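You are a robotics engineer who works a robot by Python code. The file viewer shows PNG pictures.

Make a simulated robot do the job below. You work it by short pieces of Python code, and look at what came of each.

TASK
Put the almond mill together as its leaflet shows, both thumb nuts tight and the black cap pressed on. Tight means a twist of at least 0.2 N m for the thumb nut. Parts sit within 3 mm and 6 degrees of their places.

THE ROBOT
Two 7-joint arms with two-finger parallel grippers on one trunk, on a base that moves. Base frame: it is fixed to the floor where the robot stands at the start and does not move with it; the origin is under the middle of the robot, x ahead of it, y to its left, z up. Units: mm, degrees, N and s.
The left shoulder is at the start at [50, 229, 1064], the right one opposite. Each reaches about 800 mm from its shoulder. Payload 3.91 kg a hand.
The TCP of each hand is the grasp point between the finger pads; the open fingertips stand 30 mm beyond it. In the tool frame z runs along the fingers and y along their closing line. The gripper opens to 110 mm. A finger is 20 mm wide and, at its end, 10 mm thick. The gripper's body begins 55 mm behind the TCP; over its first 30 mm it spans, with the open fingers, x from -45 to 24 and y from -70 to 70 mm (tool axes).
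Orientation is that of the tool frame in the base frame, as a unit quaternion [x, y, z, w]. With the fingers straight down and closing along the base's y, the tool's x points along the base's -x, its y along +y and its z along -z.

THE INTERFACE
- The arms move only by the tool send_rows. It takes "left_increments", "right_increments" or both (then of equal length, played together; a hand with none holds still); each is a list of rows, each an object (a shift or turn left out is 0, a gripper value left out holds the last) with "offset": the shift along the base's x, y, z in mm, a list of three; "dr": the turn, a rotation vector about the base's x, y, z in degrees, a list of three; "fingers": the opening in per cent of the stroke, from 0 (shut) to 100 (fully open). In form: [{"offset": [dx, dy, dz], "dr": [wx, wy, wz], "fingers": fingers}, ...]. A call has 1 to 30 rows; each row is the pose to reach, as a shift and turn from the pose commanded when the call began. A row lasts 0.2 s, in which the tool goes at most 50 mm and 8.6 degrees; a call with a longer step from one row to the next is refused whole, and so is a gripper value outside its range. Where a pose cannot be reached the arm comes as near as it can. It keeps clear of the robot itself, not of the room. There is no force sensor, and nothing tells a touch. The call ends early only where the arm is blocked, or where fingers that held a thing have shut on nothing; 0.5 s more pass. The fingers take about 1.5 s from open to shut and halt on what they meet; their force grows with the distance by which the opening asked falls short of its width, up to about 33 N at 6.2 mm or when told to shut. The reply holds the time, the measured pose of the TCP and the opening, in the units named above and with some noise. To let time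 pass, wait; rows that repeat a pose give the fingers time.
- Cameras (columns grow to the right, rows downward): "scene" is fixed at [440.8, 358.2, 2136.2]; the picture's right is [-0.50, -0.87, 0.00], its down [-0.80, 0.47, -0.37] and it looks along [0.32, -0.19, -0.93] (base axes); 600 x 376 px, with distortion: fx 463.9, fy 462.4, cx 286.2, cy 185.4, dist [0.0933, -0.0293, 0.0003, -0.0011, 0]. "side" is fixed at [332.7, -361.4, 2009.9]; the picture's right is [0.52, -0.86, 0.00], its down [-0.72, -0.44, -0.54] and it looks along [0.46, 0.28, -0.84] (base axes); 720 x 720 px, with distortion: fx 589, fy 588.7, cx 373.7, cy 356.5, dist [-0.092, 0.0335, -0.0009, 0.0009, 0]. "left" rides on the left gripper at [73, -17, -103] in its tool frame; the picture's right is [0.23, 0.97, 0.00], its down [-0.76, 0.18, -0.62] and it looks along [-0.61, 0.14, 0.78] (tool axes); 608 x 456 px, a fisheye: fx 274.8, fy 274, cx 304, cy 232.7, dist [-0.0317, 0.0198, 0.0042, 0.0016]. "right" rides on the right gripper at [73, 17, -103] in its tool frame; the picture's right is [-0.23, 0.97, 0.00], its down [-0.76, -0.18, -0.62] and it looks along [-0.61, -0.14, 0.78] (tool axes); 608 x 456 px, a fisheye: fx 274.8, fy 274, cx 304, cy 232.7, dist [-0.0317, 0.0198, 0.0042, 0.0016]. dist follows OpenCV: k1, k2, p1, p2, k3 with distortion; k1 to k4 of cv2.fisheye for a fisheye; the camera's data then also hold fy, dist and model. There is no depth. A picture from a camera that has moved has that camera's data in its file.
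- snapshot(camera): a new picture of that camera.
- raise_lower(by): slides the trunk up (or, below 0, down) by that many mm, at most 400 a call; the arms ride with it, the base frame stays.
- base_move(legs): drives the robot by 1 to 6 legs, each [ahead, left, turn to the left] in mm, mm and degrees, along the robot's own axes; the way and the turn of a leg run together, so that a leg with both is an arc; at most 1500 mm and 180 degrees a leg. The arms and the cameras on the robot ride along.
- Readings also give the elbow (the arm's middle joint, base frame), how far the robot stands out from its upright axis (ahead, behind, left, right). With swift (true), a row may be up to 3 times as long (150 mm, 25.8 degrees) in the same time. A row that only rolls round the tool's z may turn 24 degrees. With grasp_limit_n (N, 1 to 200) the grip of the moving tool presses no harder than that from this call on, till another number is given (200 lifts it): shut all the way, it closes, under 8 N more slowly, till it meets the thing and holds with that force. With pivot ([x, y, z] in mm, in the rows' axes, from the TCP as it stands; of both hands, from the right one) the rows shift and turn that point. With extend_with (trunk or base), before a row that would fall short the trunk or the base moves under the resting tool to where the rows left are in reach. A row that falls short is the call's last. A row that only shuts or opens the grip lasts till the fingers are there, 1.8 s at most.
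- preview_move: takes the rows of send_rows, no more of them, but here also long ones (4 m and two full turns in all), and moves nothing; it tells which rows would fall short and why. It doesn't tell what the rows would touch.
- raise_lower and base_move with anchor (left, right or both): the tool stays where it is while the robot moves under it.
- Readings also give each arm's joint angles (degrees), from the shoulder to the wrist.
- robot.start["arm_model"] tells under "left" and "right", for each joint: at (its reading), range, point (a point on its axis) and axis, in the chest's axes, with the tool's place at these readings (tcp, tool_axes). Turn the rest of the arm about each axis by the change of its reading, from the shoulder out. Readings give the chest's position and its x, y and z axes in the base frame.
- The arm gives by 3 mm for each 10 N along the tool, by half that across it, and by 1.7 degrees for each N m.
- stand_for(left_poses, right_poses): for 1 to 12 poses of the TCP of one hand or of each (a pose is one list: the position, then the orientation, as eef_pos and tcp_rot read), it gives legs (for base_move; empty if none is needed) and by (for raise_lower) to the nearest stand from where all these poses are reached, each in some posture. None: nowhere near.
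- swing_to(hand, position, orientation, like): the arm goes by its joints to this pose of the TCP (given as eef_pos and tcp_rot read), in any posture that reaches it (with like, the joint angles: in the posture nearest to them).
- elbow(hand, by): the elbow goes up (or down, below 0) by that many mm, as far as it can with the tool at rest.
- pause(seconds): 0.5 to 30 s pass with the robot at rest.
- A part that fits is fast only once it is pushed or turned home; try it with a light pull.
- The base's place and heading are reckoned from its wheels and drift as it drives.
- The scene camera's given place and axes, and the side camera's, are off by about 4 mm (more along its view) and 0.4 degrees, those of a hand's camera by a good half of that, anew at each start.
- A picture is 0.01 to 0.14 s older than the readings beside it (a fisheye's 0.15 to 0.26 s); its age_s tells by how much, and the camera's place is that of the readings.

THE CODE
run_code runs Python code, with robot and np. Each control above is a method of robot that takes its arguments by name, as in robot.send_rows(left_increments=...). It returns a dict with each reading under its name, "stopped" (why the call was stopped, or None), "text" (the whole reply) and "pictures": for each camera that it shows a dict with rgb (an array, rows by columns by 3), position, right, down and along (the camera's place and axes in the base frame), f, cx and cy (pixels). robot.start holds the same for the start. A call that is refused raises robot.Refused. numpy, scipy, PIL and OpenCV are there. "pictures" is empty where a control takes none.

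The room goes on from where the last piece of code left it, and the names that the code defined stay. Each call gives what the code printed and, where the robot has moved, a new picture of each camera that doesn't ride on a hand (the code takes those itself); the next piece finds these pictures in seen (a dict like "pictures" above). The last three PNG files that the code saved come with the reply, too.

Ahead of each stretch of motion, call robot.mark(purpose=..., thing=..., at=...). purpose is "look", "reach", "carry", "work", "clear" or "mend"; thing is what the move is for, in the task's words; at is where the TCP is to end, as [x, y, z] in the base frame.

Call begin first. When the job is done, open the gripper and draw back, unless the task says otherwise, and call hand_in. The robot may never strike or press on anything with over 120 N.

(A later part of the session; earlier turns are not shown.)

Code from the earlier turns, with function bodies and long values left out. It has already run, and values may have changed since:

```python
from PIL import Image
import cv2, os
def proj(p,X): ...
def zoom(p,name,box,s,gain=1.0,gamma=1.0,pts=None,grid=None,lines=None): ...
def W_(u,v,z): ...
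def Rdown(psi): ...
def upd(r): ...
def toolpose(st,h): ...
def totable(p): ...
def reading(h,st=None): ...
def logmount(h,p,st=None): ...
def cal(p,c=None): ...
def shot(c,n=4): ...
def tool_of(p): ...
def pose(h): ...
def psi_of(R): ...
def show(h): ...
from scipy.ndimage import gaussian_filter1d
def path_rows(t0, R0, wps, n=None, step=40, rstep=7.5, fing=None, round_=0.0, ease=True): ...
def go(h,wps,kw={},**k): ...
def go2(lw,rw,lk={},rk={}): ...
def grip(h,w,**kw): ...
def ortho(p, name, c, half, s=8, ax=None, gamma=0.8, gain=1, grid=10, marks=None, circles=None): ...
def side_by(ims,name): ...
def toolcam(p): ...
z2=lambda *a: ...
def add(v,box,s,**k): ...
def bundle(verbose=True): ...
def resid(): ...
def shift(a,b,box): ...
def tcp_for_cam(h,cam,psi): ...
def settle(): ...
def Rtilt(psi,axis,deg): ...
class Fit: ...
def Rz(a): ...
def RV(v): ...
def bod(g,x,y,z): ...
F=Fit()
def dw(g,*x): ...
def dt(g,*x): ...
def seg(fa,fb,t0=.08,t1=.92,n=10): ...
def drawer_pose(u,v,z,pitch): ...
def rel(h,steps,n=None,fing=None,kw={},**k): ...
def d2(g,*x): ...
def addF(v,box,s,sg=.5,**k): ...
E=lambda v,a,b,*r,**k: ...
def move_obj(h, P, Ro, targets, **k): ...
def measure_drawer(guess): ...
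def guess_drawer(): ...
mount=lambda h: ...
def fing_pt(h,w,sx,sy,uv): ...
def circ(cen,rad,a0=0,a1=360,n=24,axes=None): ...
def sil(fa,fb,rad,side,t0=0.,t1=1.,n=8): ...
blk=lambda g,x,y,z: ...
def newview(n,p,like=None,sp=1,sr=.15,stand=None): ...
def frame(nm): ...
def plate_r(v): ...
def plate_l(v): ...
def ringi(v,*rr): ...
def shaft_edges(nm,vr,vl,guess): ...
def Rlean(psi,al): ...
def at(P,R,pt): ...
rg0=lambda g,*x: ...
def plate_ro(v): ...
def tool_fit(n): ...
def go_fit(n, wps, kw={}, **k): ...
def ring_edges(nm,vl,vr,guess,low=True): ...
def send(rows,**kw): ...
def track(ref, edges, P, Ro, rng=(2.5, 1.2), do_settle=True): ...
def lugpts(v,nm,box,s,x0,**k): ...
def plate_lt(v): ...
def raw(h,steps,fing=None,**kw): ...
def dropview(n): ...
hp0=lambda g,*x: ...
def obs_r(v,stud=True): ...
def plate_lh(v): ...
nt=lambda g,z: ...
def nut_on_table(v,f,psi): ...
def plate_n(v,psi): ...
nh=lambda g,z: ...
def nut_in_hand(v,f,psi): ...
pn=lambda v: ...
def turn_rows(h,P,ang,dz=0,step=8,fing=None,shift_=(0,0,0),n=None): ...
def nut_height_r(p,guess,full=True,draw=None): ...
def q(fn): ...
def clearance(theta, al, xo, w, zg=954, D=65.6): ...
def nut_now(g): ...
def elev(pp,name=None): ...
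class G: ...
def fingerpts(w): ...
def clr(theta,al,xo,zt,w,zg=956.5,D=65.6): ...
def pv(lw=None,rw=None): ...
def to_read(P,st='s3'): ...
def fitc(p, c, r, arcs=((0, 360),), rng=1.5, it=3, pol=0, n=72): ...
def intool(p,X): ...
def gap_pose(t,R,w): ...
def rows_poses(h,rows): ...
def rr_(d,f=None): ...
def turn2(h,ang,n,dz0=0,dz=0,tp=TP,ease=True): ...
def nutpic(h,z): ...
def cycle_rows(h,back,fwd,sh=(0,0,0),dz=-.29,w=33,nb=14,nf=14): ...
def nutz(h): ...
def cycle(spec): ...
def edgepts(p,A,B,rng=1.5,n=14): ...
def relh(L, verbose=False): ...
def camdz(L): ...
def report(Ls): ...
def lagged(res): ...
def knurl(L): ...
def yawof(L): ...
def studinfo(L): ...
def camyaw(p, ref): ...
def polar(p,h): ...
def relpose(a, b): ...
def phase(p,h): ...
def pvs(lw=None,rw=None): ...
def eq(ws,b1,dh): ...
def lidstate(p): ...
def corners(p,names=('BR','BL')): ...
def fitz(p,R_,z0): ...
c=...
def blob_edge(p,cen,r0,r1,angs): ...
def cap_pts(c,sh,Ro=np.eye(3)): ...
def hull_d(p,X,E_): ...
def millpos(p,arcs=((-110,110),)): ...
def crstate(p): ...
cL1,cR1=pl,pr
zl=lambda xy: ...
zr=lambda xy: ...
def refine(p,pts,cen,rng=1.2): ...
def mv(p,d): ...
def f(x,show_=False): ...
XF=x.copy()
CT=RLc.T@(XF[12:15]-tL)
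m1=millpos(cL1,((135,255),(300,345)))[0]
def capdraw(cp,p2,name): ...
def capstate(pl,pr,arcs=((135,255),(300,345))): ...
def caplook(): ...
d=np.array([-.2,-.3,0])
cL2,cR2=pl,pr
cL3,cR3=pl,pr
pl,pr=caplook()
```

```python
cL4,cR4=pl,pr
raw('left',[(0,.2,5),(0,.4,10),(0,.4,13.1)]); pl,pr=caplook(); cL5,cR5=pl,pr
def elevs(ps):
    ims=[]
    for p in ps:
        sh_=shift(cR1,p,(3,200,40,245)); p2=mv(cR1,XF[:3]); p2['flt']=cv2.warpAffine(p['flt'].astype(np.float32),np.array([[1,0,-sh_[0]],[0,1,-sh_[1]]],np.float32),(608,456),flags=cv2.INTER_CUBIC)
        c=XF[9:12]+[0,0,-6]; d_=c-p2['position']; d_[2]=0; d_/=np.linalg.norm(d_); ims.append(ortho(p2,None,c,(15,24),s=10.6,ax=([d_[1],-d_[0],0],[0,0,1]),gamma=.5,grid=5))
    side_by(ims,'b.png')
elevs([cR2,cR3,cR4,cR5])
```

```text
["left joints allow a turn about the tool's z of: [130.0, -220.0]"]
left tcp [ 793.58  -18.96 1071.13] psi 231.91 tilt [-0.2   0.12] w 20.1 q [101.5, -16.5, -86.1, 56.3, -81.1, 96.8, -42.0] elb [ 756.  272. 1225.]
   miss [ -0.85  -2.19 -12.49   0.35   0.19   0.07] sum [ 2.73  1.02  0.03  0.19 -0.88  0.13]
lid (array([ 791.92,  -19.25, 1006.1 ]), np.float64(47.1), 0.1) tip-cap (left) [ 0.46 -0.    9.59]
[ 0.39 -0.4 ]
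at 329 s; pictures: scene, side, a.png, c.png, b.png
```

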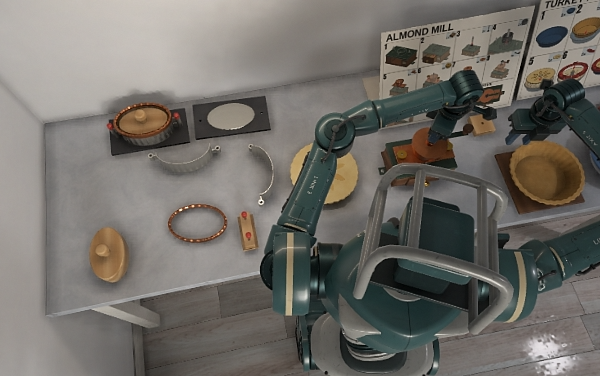

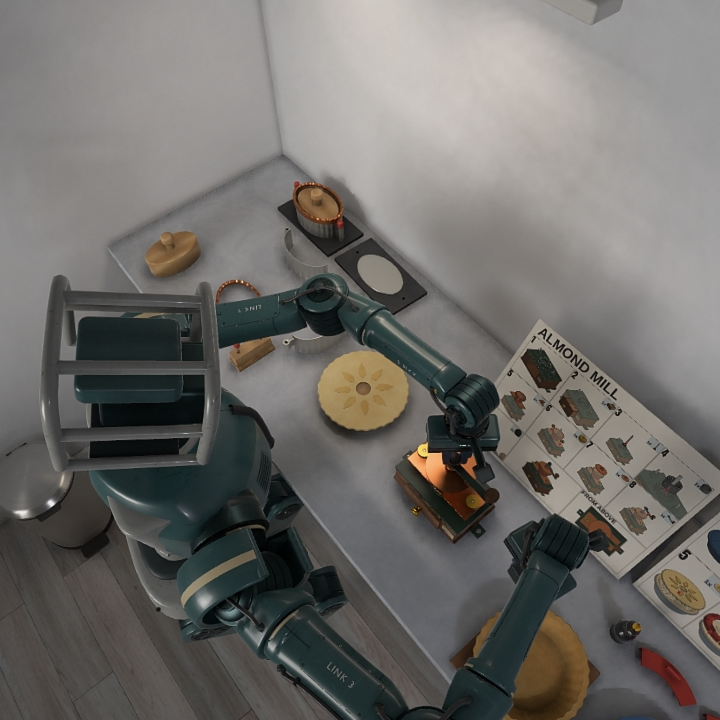

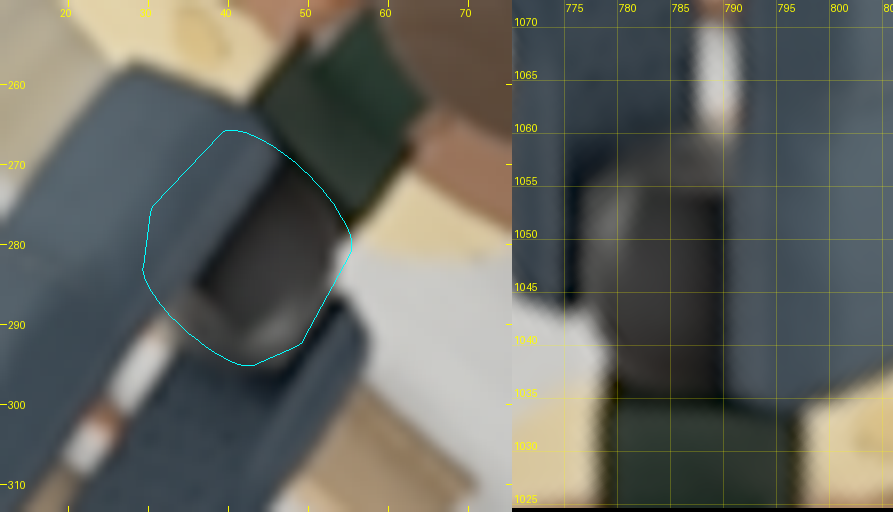

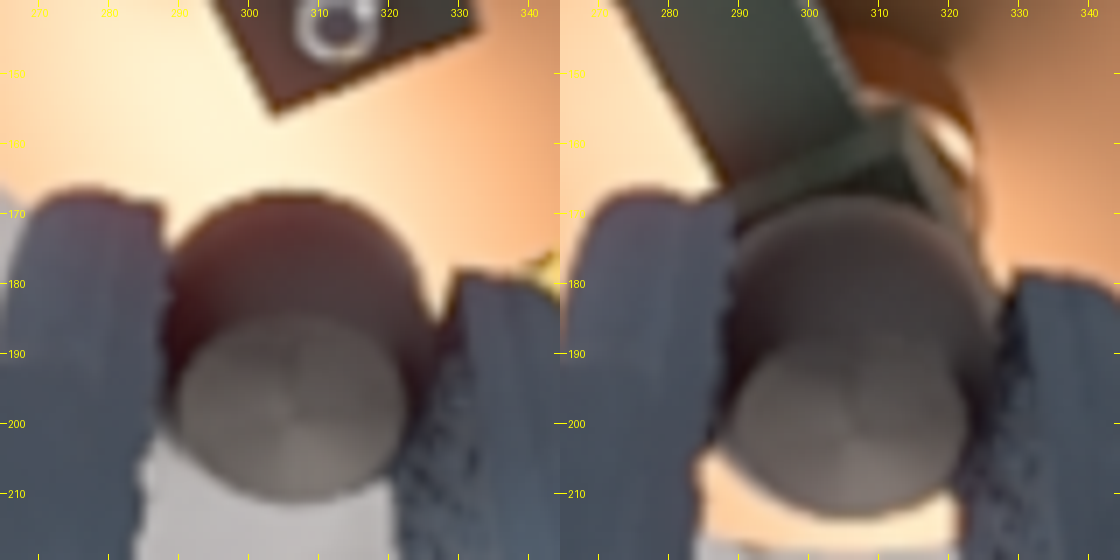

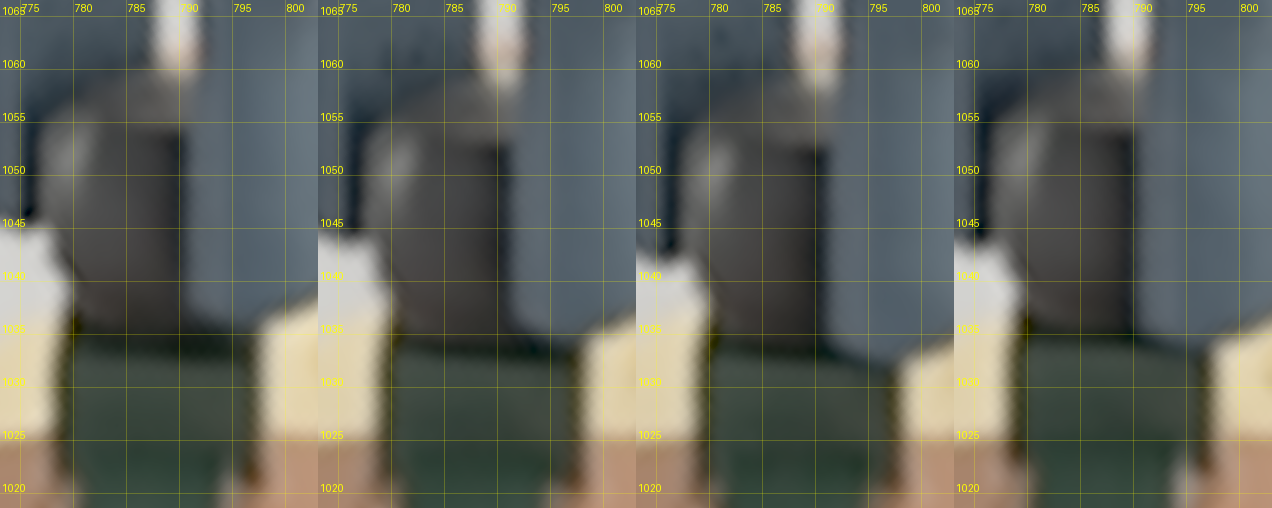

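```python
raw('left',[(.2,0,1.3),(.2,0,2.5)]); pl,pr=caplook(); cL6,cR6=pl,pr
elevs([cR3,cR4,cR5,cR6])
for nm,p in (('2',cR2),('3',cR3),('4',cR4),('5',cR5),('6',cR6)):
    bg=shift(cR1,p,(3,200,40,245)); print(nm,'knob',shift(cR1,p,(72,240,102,274))-bg,'cap',shift(cR4,p,(42,283,52,295))-shift(cR4,p,(3,200,40,245)))
c=mv(cR1,XF[:3]); print('per mm: knob',proj(c,[793,-108,1051])-proj(c,[793,-108,1050]),'cap',proj(c,[793,-25,1051])-proj(c,[793,-25,1050]))
side_by([zoom(p,'c.png',(280,145,330,220),5,gamma=.55) for p in (cL2,cL3,cL4,cL5,cL6)],'c.png')
```

```text
["left joints allow a turn about the tool's z of: [130.0, -220.0]"]
left tcp [ 793.47  -19.81 1073.56] psi 231.91 tilt [-0.13  0.11] w 20.1 q [101.7, -16.5, -85.9, 56.2, -81.0, 97.0, -42.0] elb [ 754.  277. 1223.]
   miss [-0.36 -0.79 -0.3  -0.03 -0.07  0.01] sum [ 2.37  0.23 -0.27  0.15 -0.95  0.14]
lid (array([ 791.87,  -20.12, 1006.13]), np.float64(47.11), 0.1) tip-cap (left) [ 0.47 -0.14  7.45]
[ 0.12 -0.35]
2 knob [ 4.39 -6.15] cap [-0.43  1.68]
3 knob [ 0.27 -3.24] cap [-0.43  0.36]
4 knob [-0.34 -3.56] cap [ 0. -0.]
Traceback (most recent call last):
  File "code155", line 4, in <module>
    bg=shift(cR1,p,(3,200,40,245)); print(nm,'knob',shift(cR1,p,(72,240,102,274))-bg,'cap',shift(cR4,p,(42,283,52,295))-shift(cR4,p,(3,200,40,245)))
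                                                                                           ~~~~~^^^^^^^^^^^^^^^^^^^^^^^
  File "code18", line 7, in shift
    return cv2.findTransformECC(A,Bb,np.eye(2,3,dtype=np.float32),cv2.MOTION_TRANSLATION,(3,100,1e-6),None,3)[1][:,2]
           ~~~~~~~~~~~~~~~~~~~~^^^^^^^^^^^^^^^^^^^^^^^^^^^^^^^^^^^^^^^^^^^^^^^^^^^^^^^^^^^^^^^^^^^^^^^^^^^^^^
cv2.error: OpenCV(4.12.0) /io/opencv/modules/video/src/ecc.cpp:589: error: (-7:Iterations do not converge) The algorithm stopped before its convergence. The correlation is going to be minimized. Images may be uncorrelated or non-overlapped in function 'findTransformECC'
at 330 s; pictures: scene, side, a.png, c.png, b.png
```

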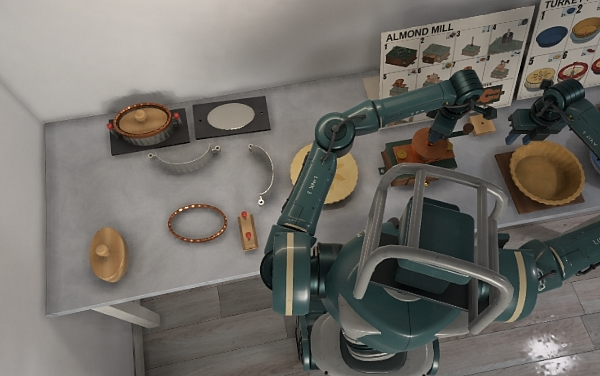

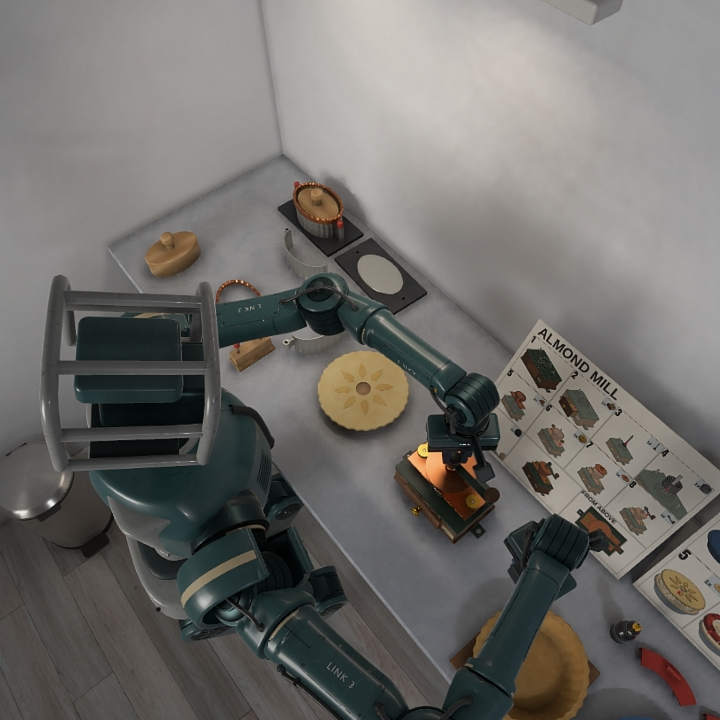

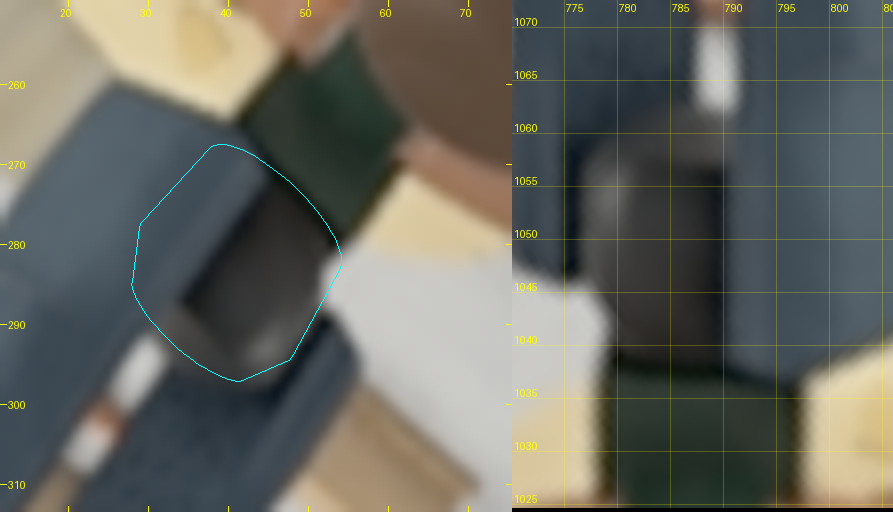

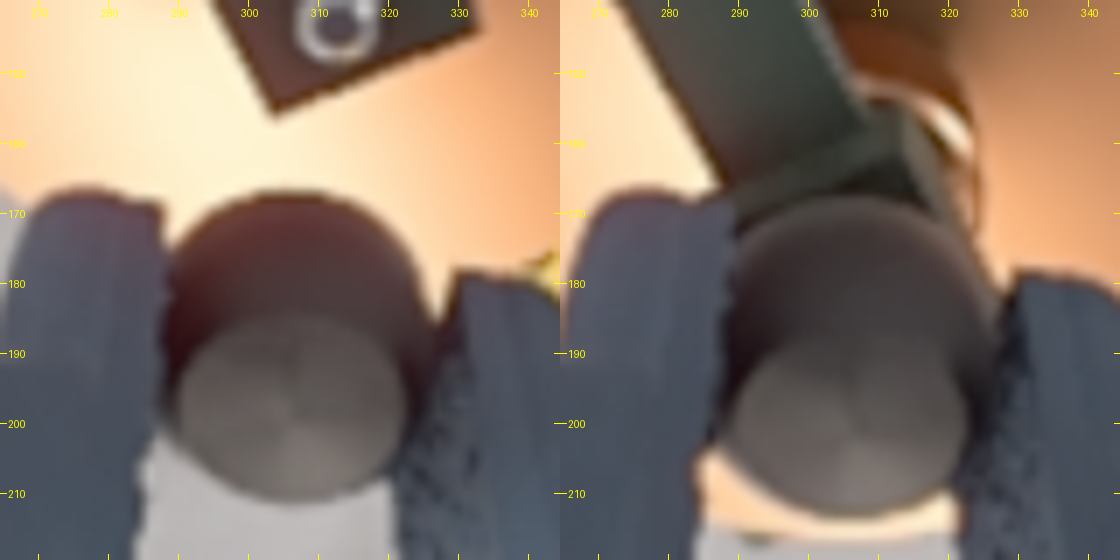

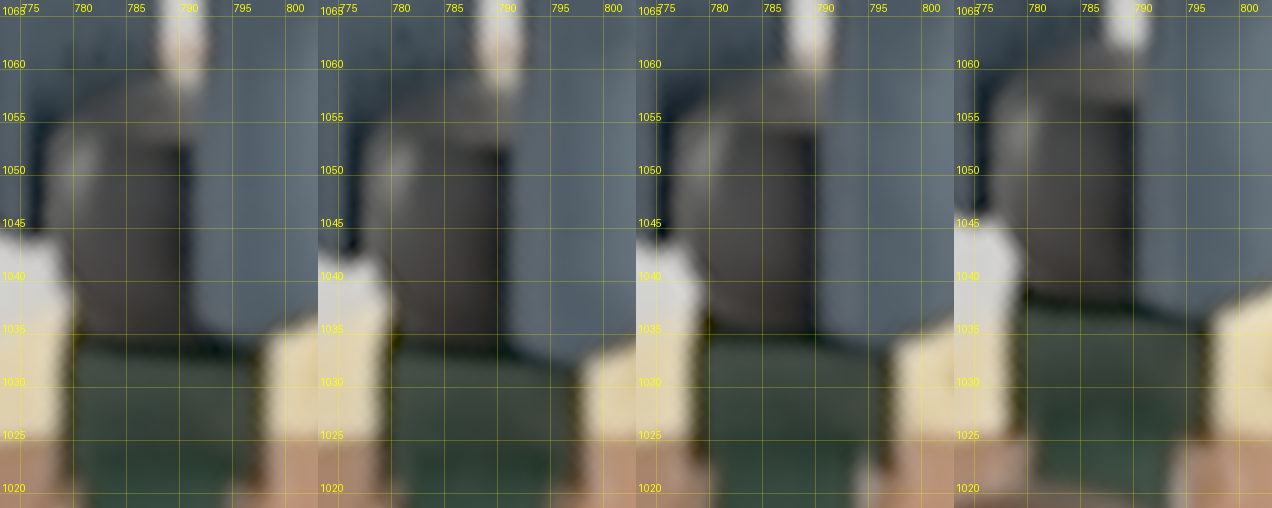

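```python
raw('left',[(0,0,-3),(0,0,-6.5),(0,0,-6.5),(0,0,-4.2)]); pl,pr=caplook(); cL7,cR7=pl,pr
elevs([cR1,cR4,cR6,cR7])
```

```text
["left joints allow a turn about the tool's z of: [130.0, -220.0]"]
left tcp [ 795.35  -19.14 1069.97] psi 231.94 tilt [-0.33  0.21] w 20.1 q [101.3, -16.6, -86.1, 55.9, -81.1, 96.7, -42.3] elb [ 756.  276. 1223.]
   miss [1.81 0.57 0.63 0.12 0.2  0.03] sum [ 4.18  0.8   0.36  0.27 -0.75  0.17]
lid (array([ 792.87,  -19.33, 1006.09]), np.float64(47.1), 0.1) tip-cap (left) [-0.1  -0.   10.97]
[ 0.02 -0.45]
at 332 s; pictures: scene, side, a.png, c.png, b.png
```

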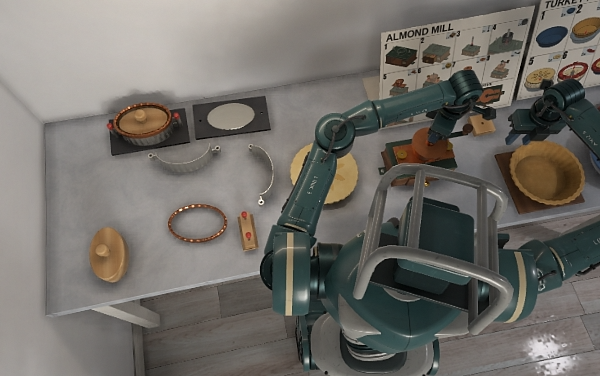

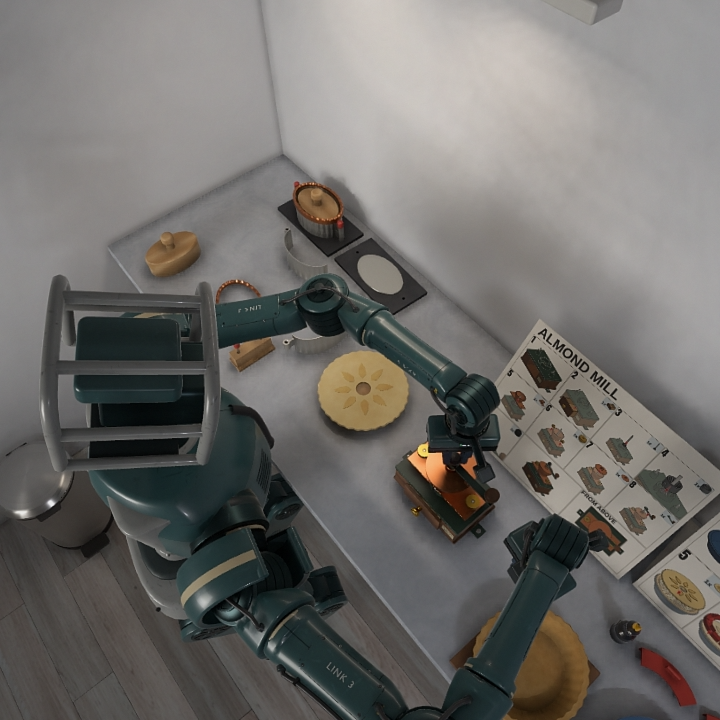

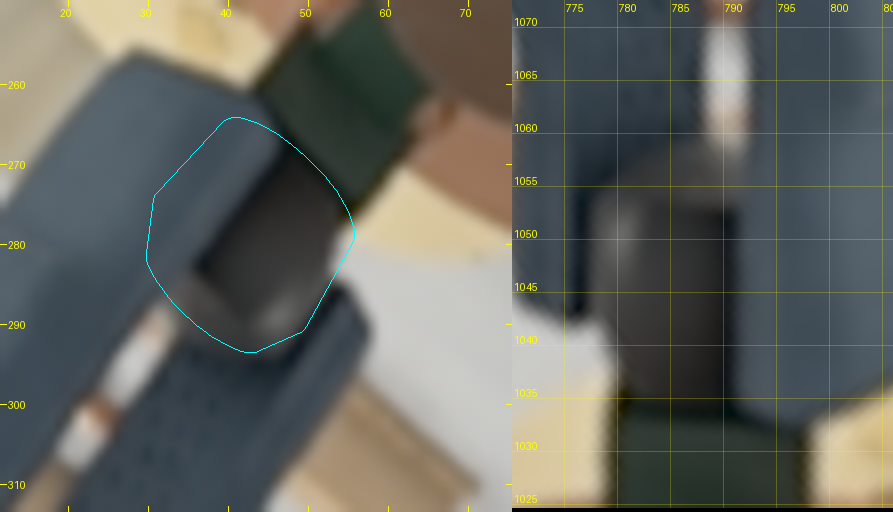

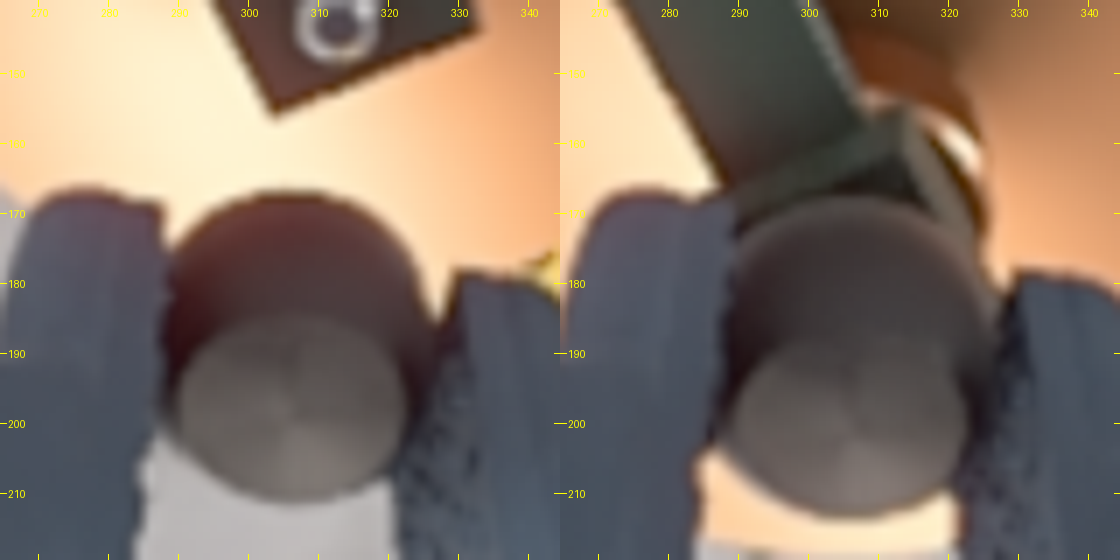

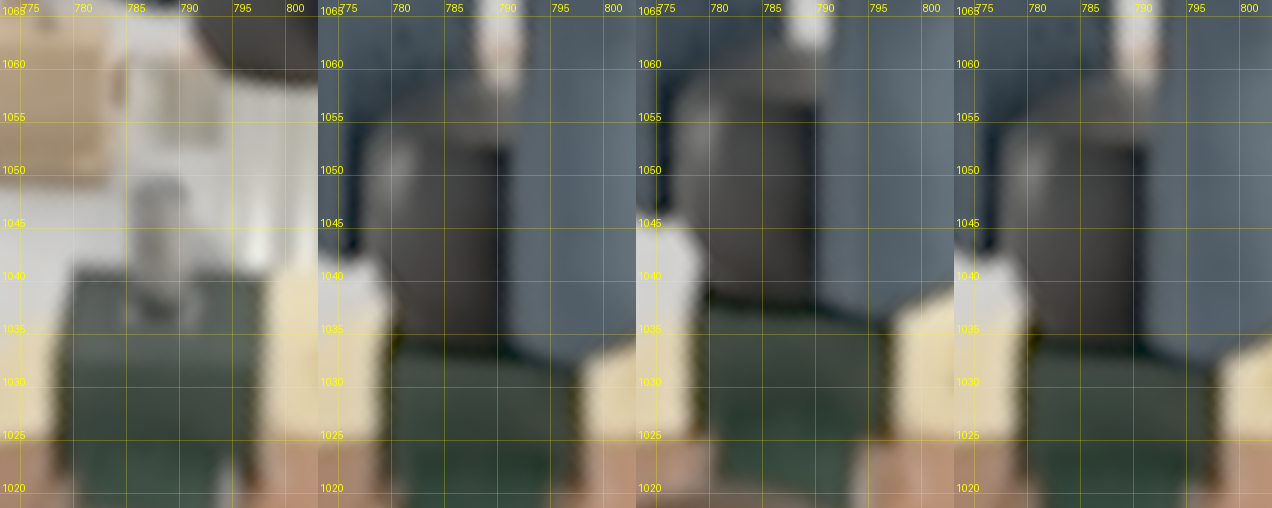

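```python
robot.mark(purpose='clear',thing='black cap',at=W_(775,170,1125).tolist())
grip('left',44); tl,Rl=pose('left')
go('left',[(tl+[3,8,40],Rl),((775,170,1125),Rdown(215))],step=34,round_=.3,fing=80); settle()
pl=shot('left',20); pr=shot('right',20); ps=shot('side',12); pc=shot('scene',12)
zoom(pl,'a.png',(0,0,608,456),2,gamma=.7); zoom(pr,'b.png',(0,90,260,330),4.4,gamma=.7)
def diffim(a,b):
    A_=a['flt'];B_=b['flt']; B_=B_*np.median(A_)/np.median(B_); return Image.fromarray(np.stack([A_.mean(2),B_.mean(2),B_.mean(2)],-1).clip(0,255).astype(np.uint8))
side_by([diffim(F.cam('si'),ps),diffim(F.cam('sc'),pc)],'c.png')
```

```text
["left joints allow a turn about the tool's z of: [130.0, -220.0]"]
left tcp [ 795.79  -19.61 1069.2 ] psi 231.73 tilt [-0.08 -0.05] w 44.2 q [101.3, -16.3, -86.1, 56.5, -81.2, 96.4, -42.0] elb [ 757.  275. 1223.]
   miss [ 0.59 -0.48 -0.78 -0.25 -0.21 -0.21] sum [ 4.77  0.32 -0.42  0.02 -0.96 -0.03]
["left joints allow a turn about the tool's z of: [120.0, -260.0]"]
left tcp [ 774.13  170.38 1125.38] psi 215.30 tilt [-0.13 -0.12] w 80.3 q [107.2, 20.0, -81.4, 102.3, -70.9, 100.1, -47.0] elb [ 797.  463. 1256.]
   miss [-0.87  0.38  0.38 -0.12  0.13  0.3 ] sum [ 3.9   0.7  -0.05 -0.1  -0.84  0.27]
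at 335 s; pictures: scene, side, a.png, b.png, c.png
```

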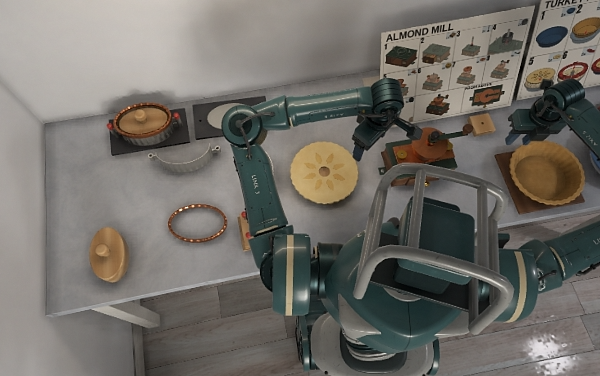

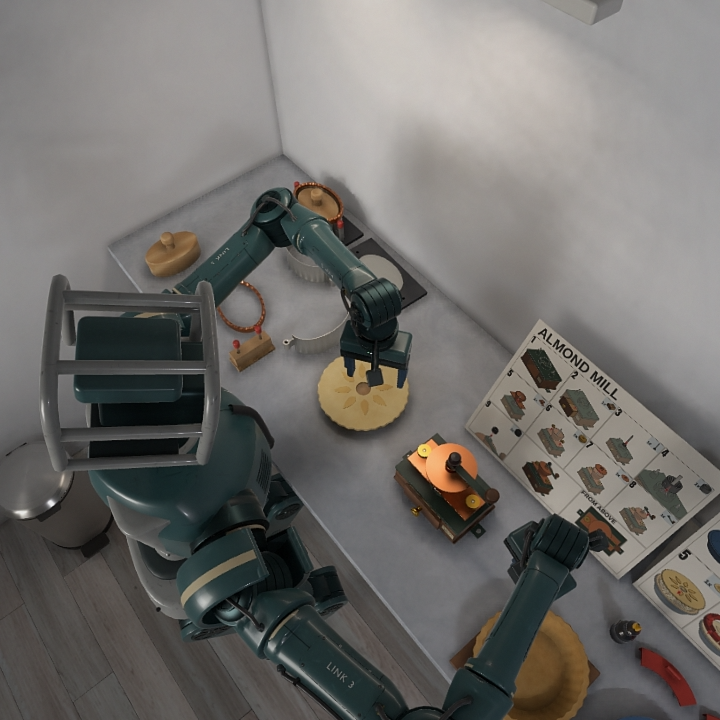

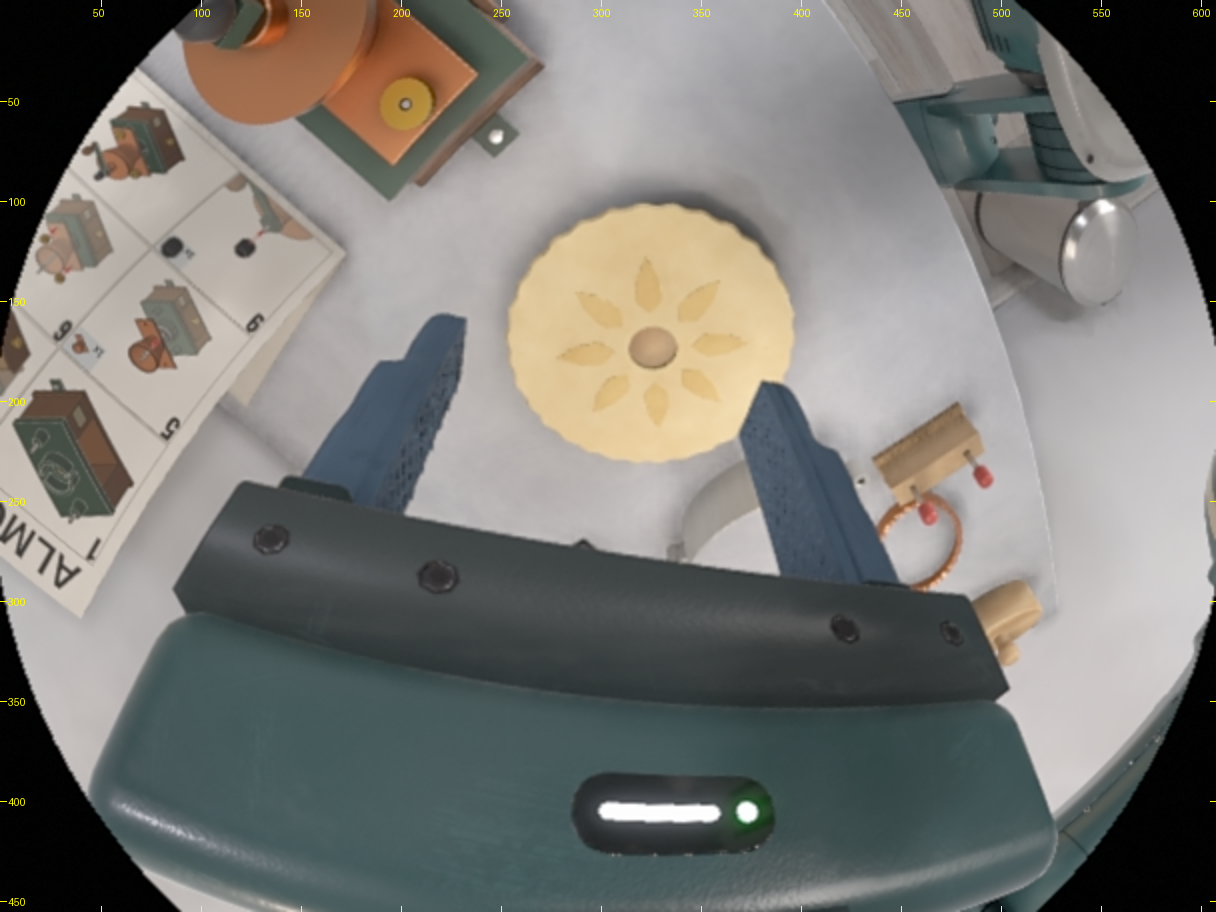

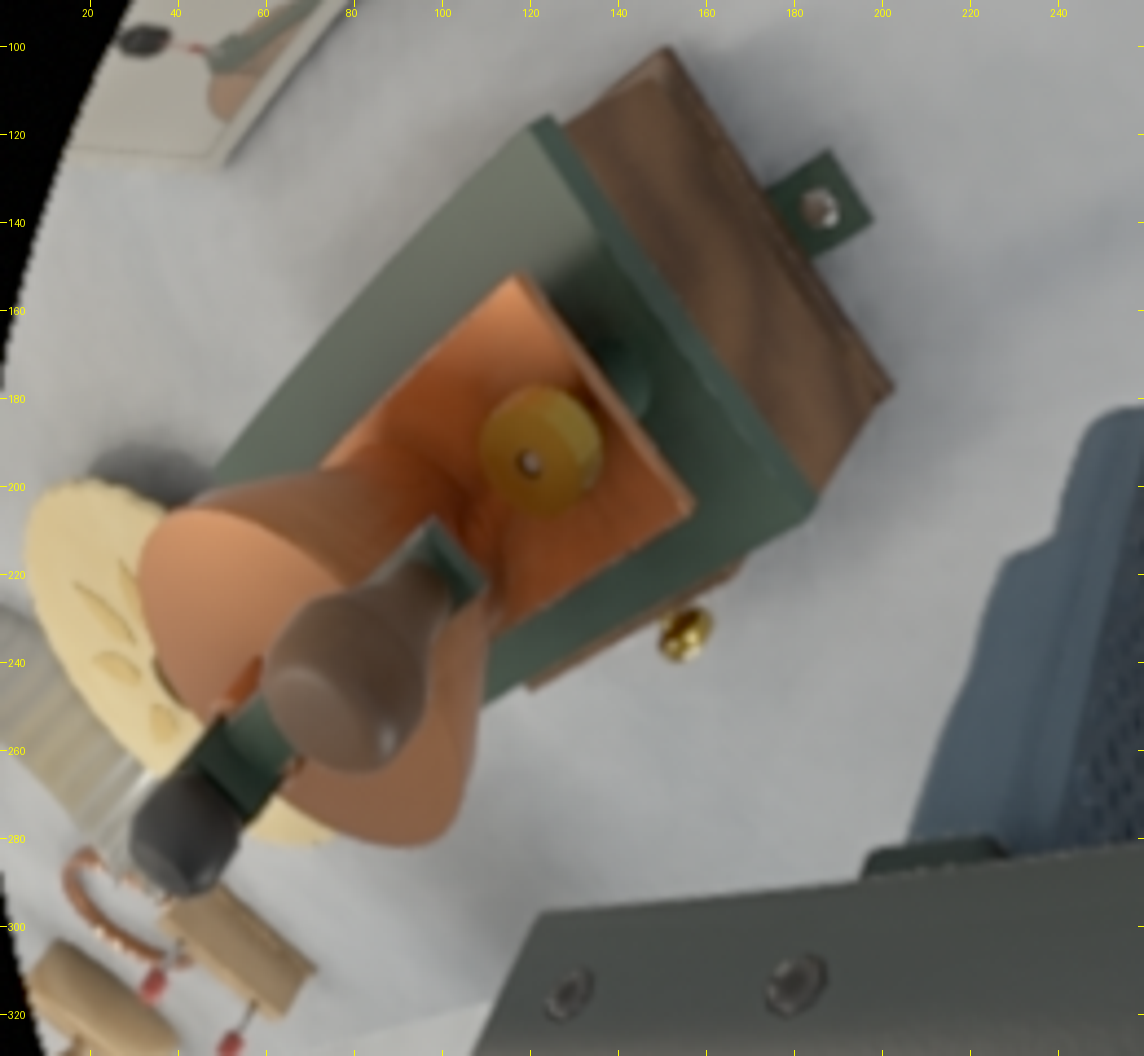

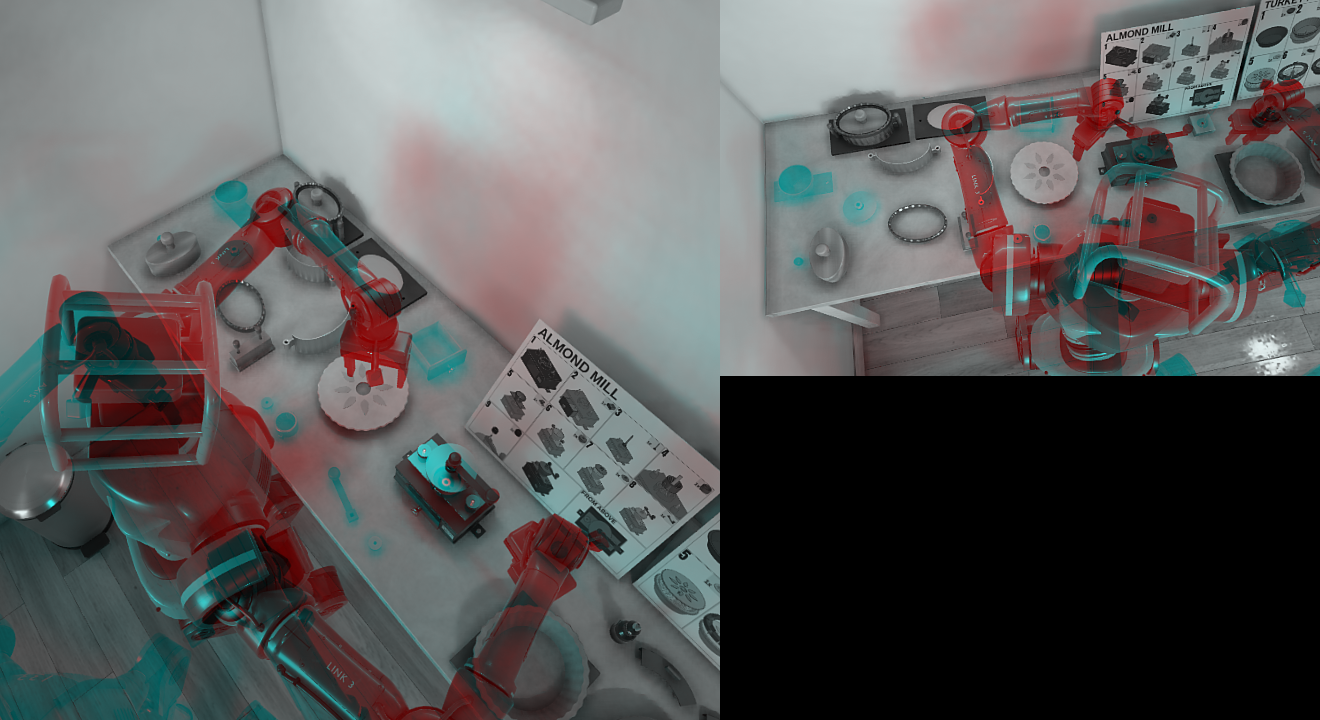

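```python
fR,fL=pr,pl
def reg(p):
    sh_=shift(cR1,p,(100,100,200,200)); p2=mv(cR1,XF[:3]); p2['flt']=cv2.warpAffine(p['flt'].astype(np.float32),np.array([[1,0,-sh_[0]],[0,1,-sh_[1]]],np.float32),(608,456),flags=cv2.INTER_CUBIC); return p2
ims=[ortho(reg(p),None,[793,-21-98.5,1035],(16,30),s=10,ax=([1,0,0],[0,0,1]),gamma=.55,grid=5) for p in (cR1,cR4,cR7,fR)]
side_by(ims,'a.png'); print(reg(fR)['position'])
ims=[ortho(reg(p),None,[793,-21-9.7,1035],(16,30),s=10,ax=([1,0,0],[0,0,1]),gamma=.5,grid=5) for p in (cR1,cR4,cR7,fR)]
side_by(ims,'b.png')
side_by([zoom(ps,'c.png',(425,435,510,520),7,gamma=.6),zoom(pc,'c.png',(410,105,485,180),8,gamma=.6)],'c.png')
```

```text
[ 815.27 -273.93 1141.55]
at 335 s; pictures: a.png, b.png, c.png
```

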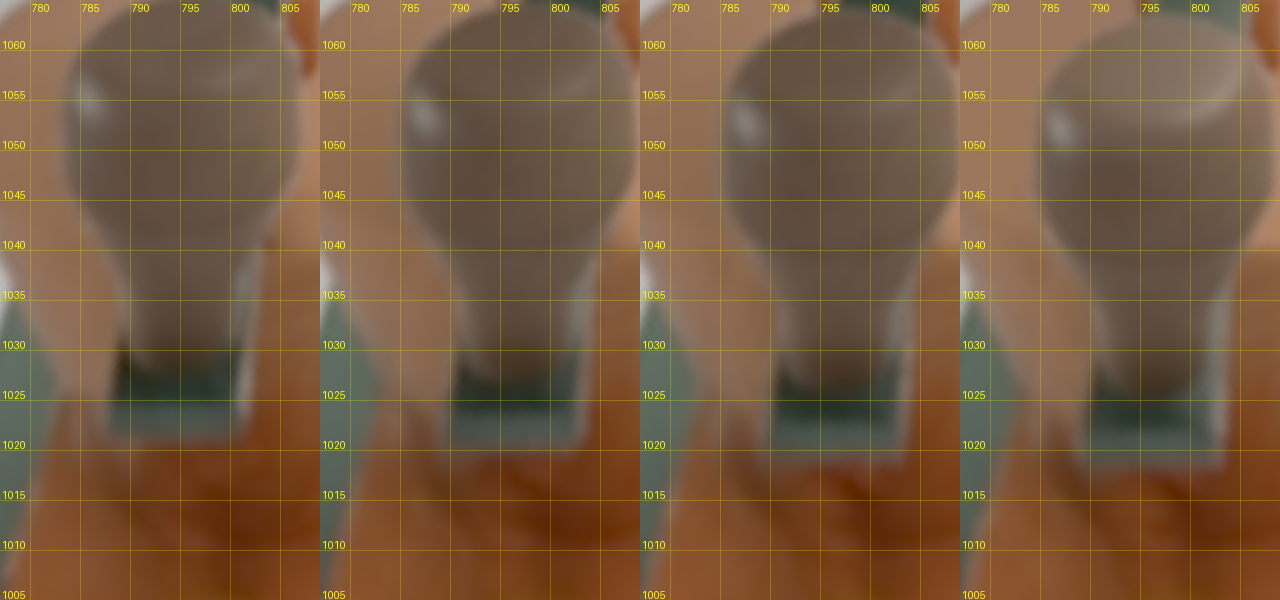

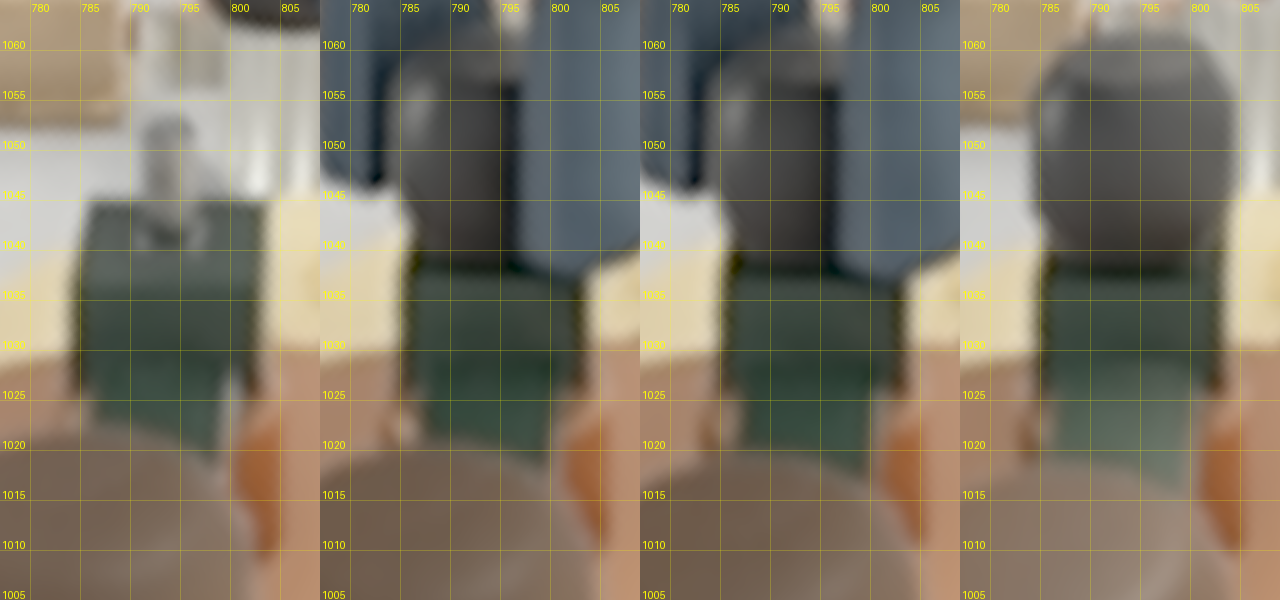

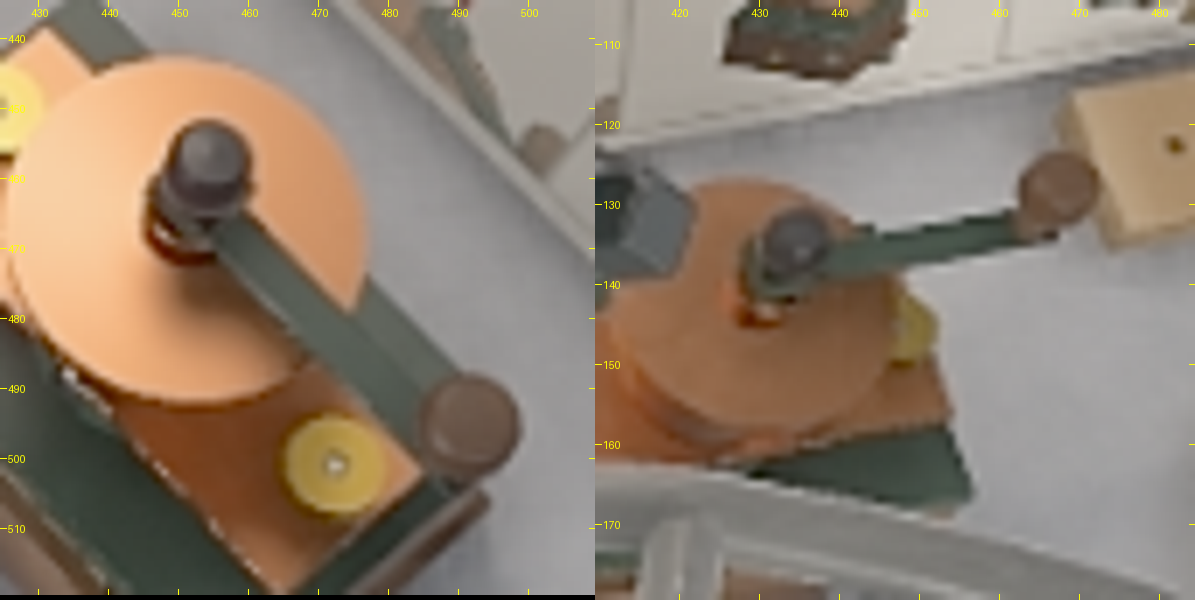

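```python
def endz(p):
    p2=reg(p); zs=np.arange(1010,1032,.05); out=[]
    us=np.arange(792,800,.5); X=np.stack(np.broadcast_arrays(us[:,None],-119.5,zs[None,:]),-1); uv=proj(p2,X.reshape(-1,3)).reshape(len(us),-1,2).astype(np.float32)
    v=cv2.remap(p2['flt'].astype(np.float32),uv[...,0],uv[...,1],cv2.INTER_CUBIC).mean(0); s=v[:,1]-v[:,0]
    return round(zs[gaussian_filter1d(s,8,order=1).argmax()],2)
print([endz(p) for p in (cR1,cR2,cR3,cR4,cR5,cR6,cR7,fR)])
upd(robot.pause(seconds=6)); fR2=shot('right',24); print(endz(fR2))
ims=[ortho(reg(p),None,[793,-21-98.5,1035],(16,30),s=10,ax=([1,0,0],[0,0,1]),gamma=.55,grid=5) for p in (fR,fR2)]+[ortho(reg(p),None,[793,-21-9.7,1035],(16,30),s=10,ax=([1,0,0],[0,0,1]),gamma=.5,grid=5) for p in (fR,fR2)]
side_by(ims,'a.png'); fL2=shot('left',24); zoom(fL2,'b.png',(80,0,170,50),12,gamma=.5)
```

```text
[np.float64(1021.1), np.float64(1016.15), np.float64(1019.95), np.float64(1020.05), np.float64(1020.2), np.float64(1022.95), np.float64(1019.25), np.float64(1018.6)]
1018.6
at 341 s; pictures: scene, side, a.png, b.png
```

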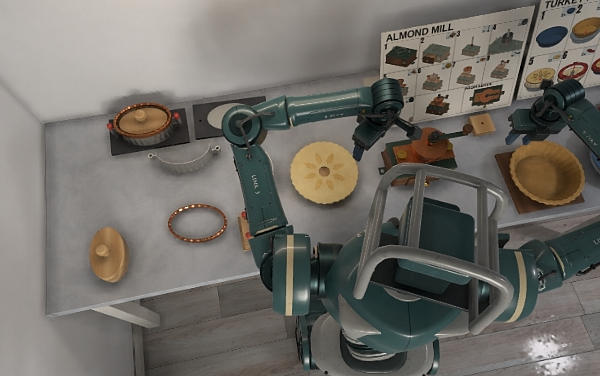

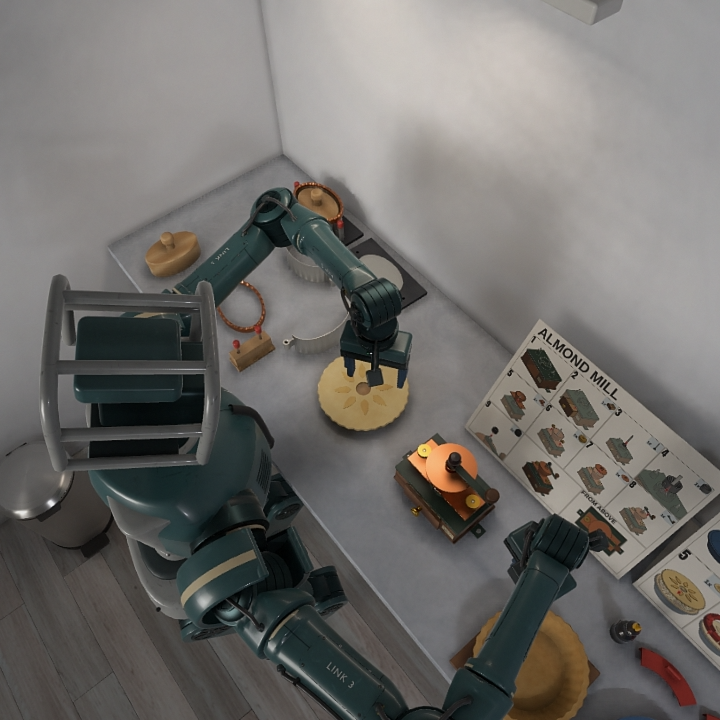

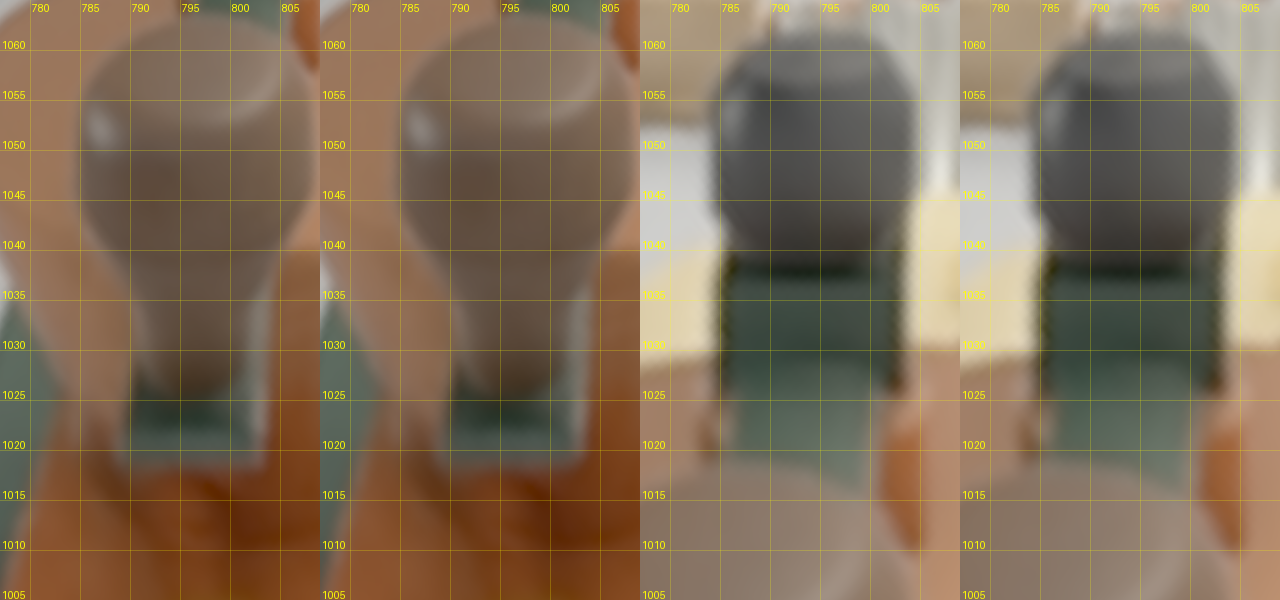

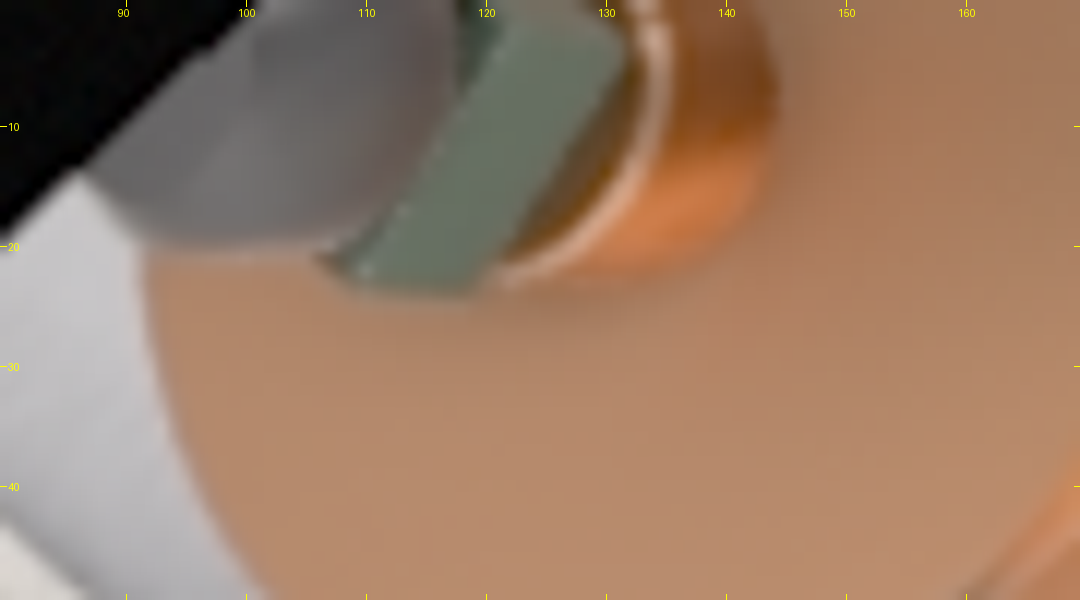

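Request:
hand_in()

```text
Handed in.
```

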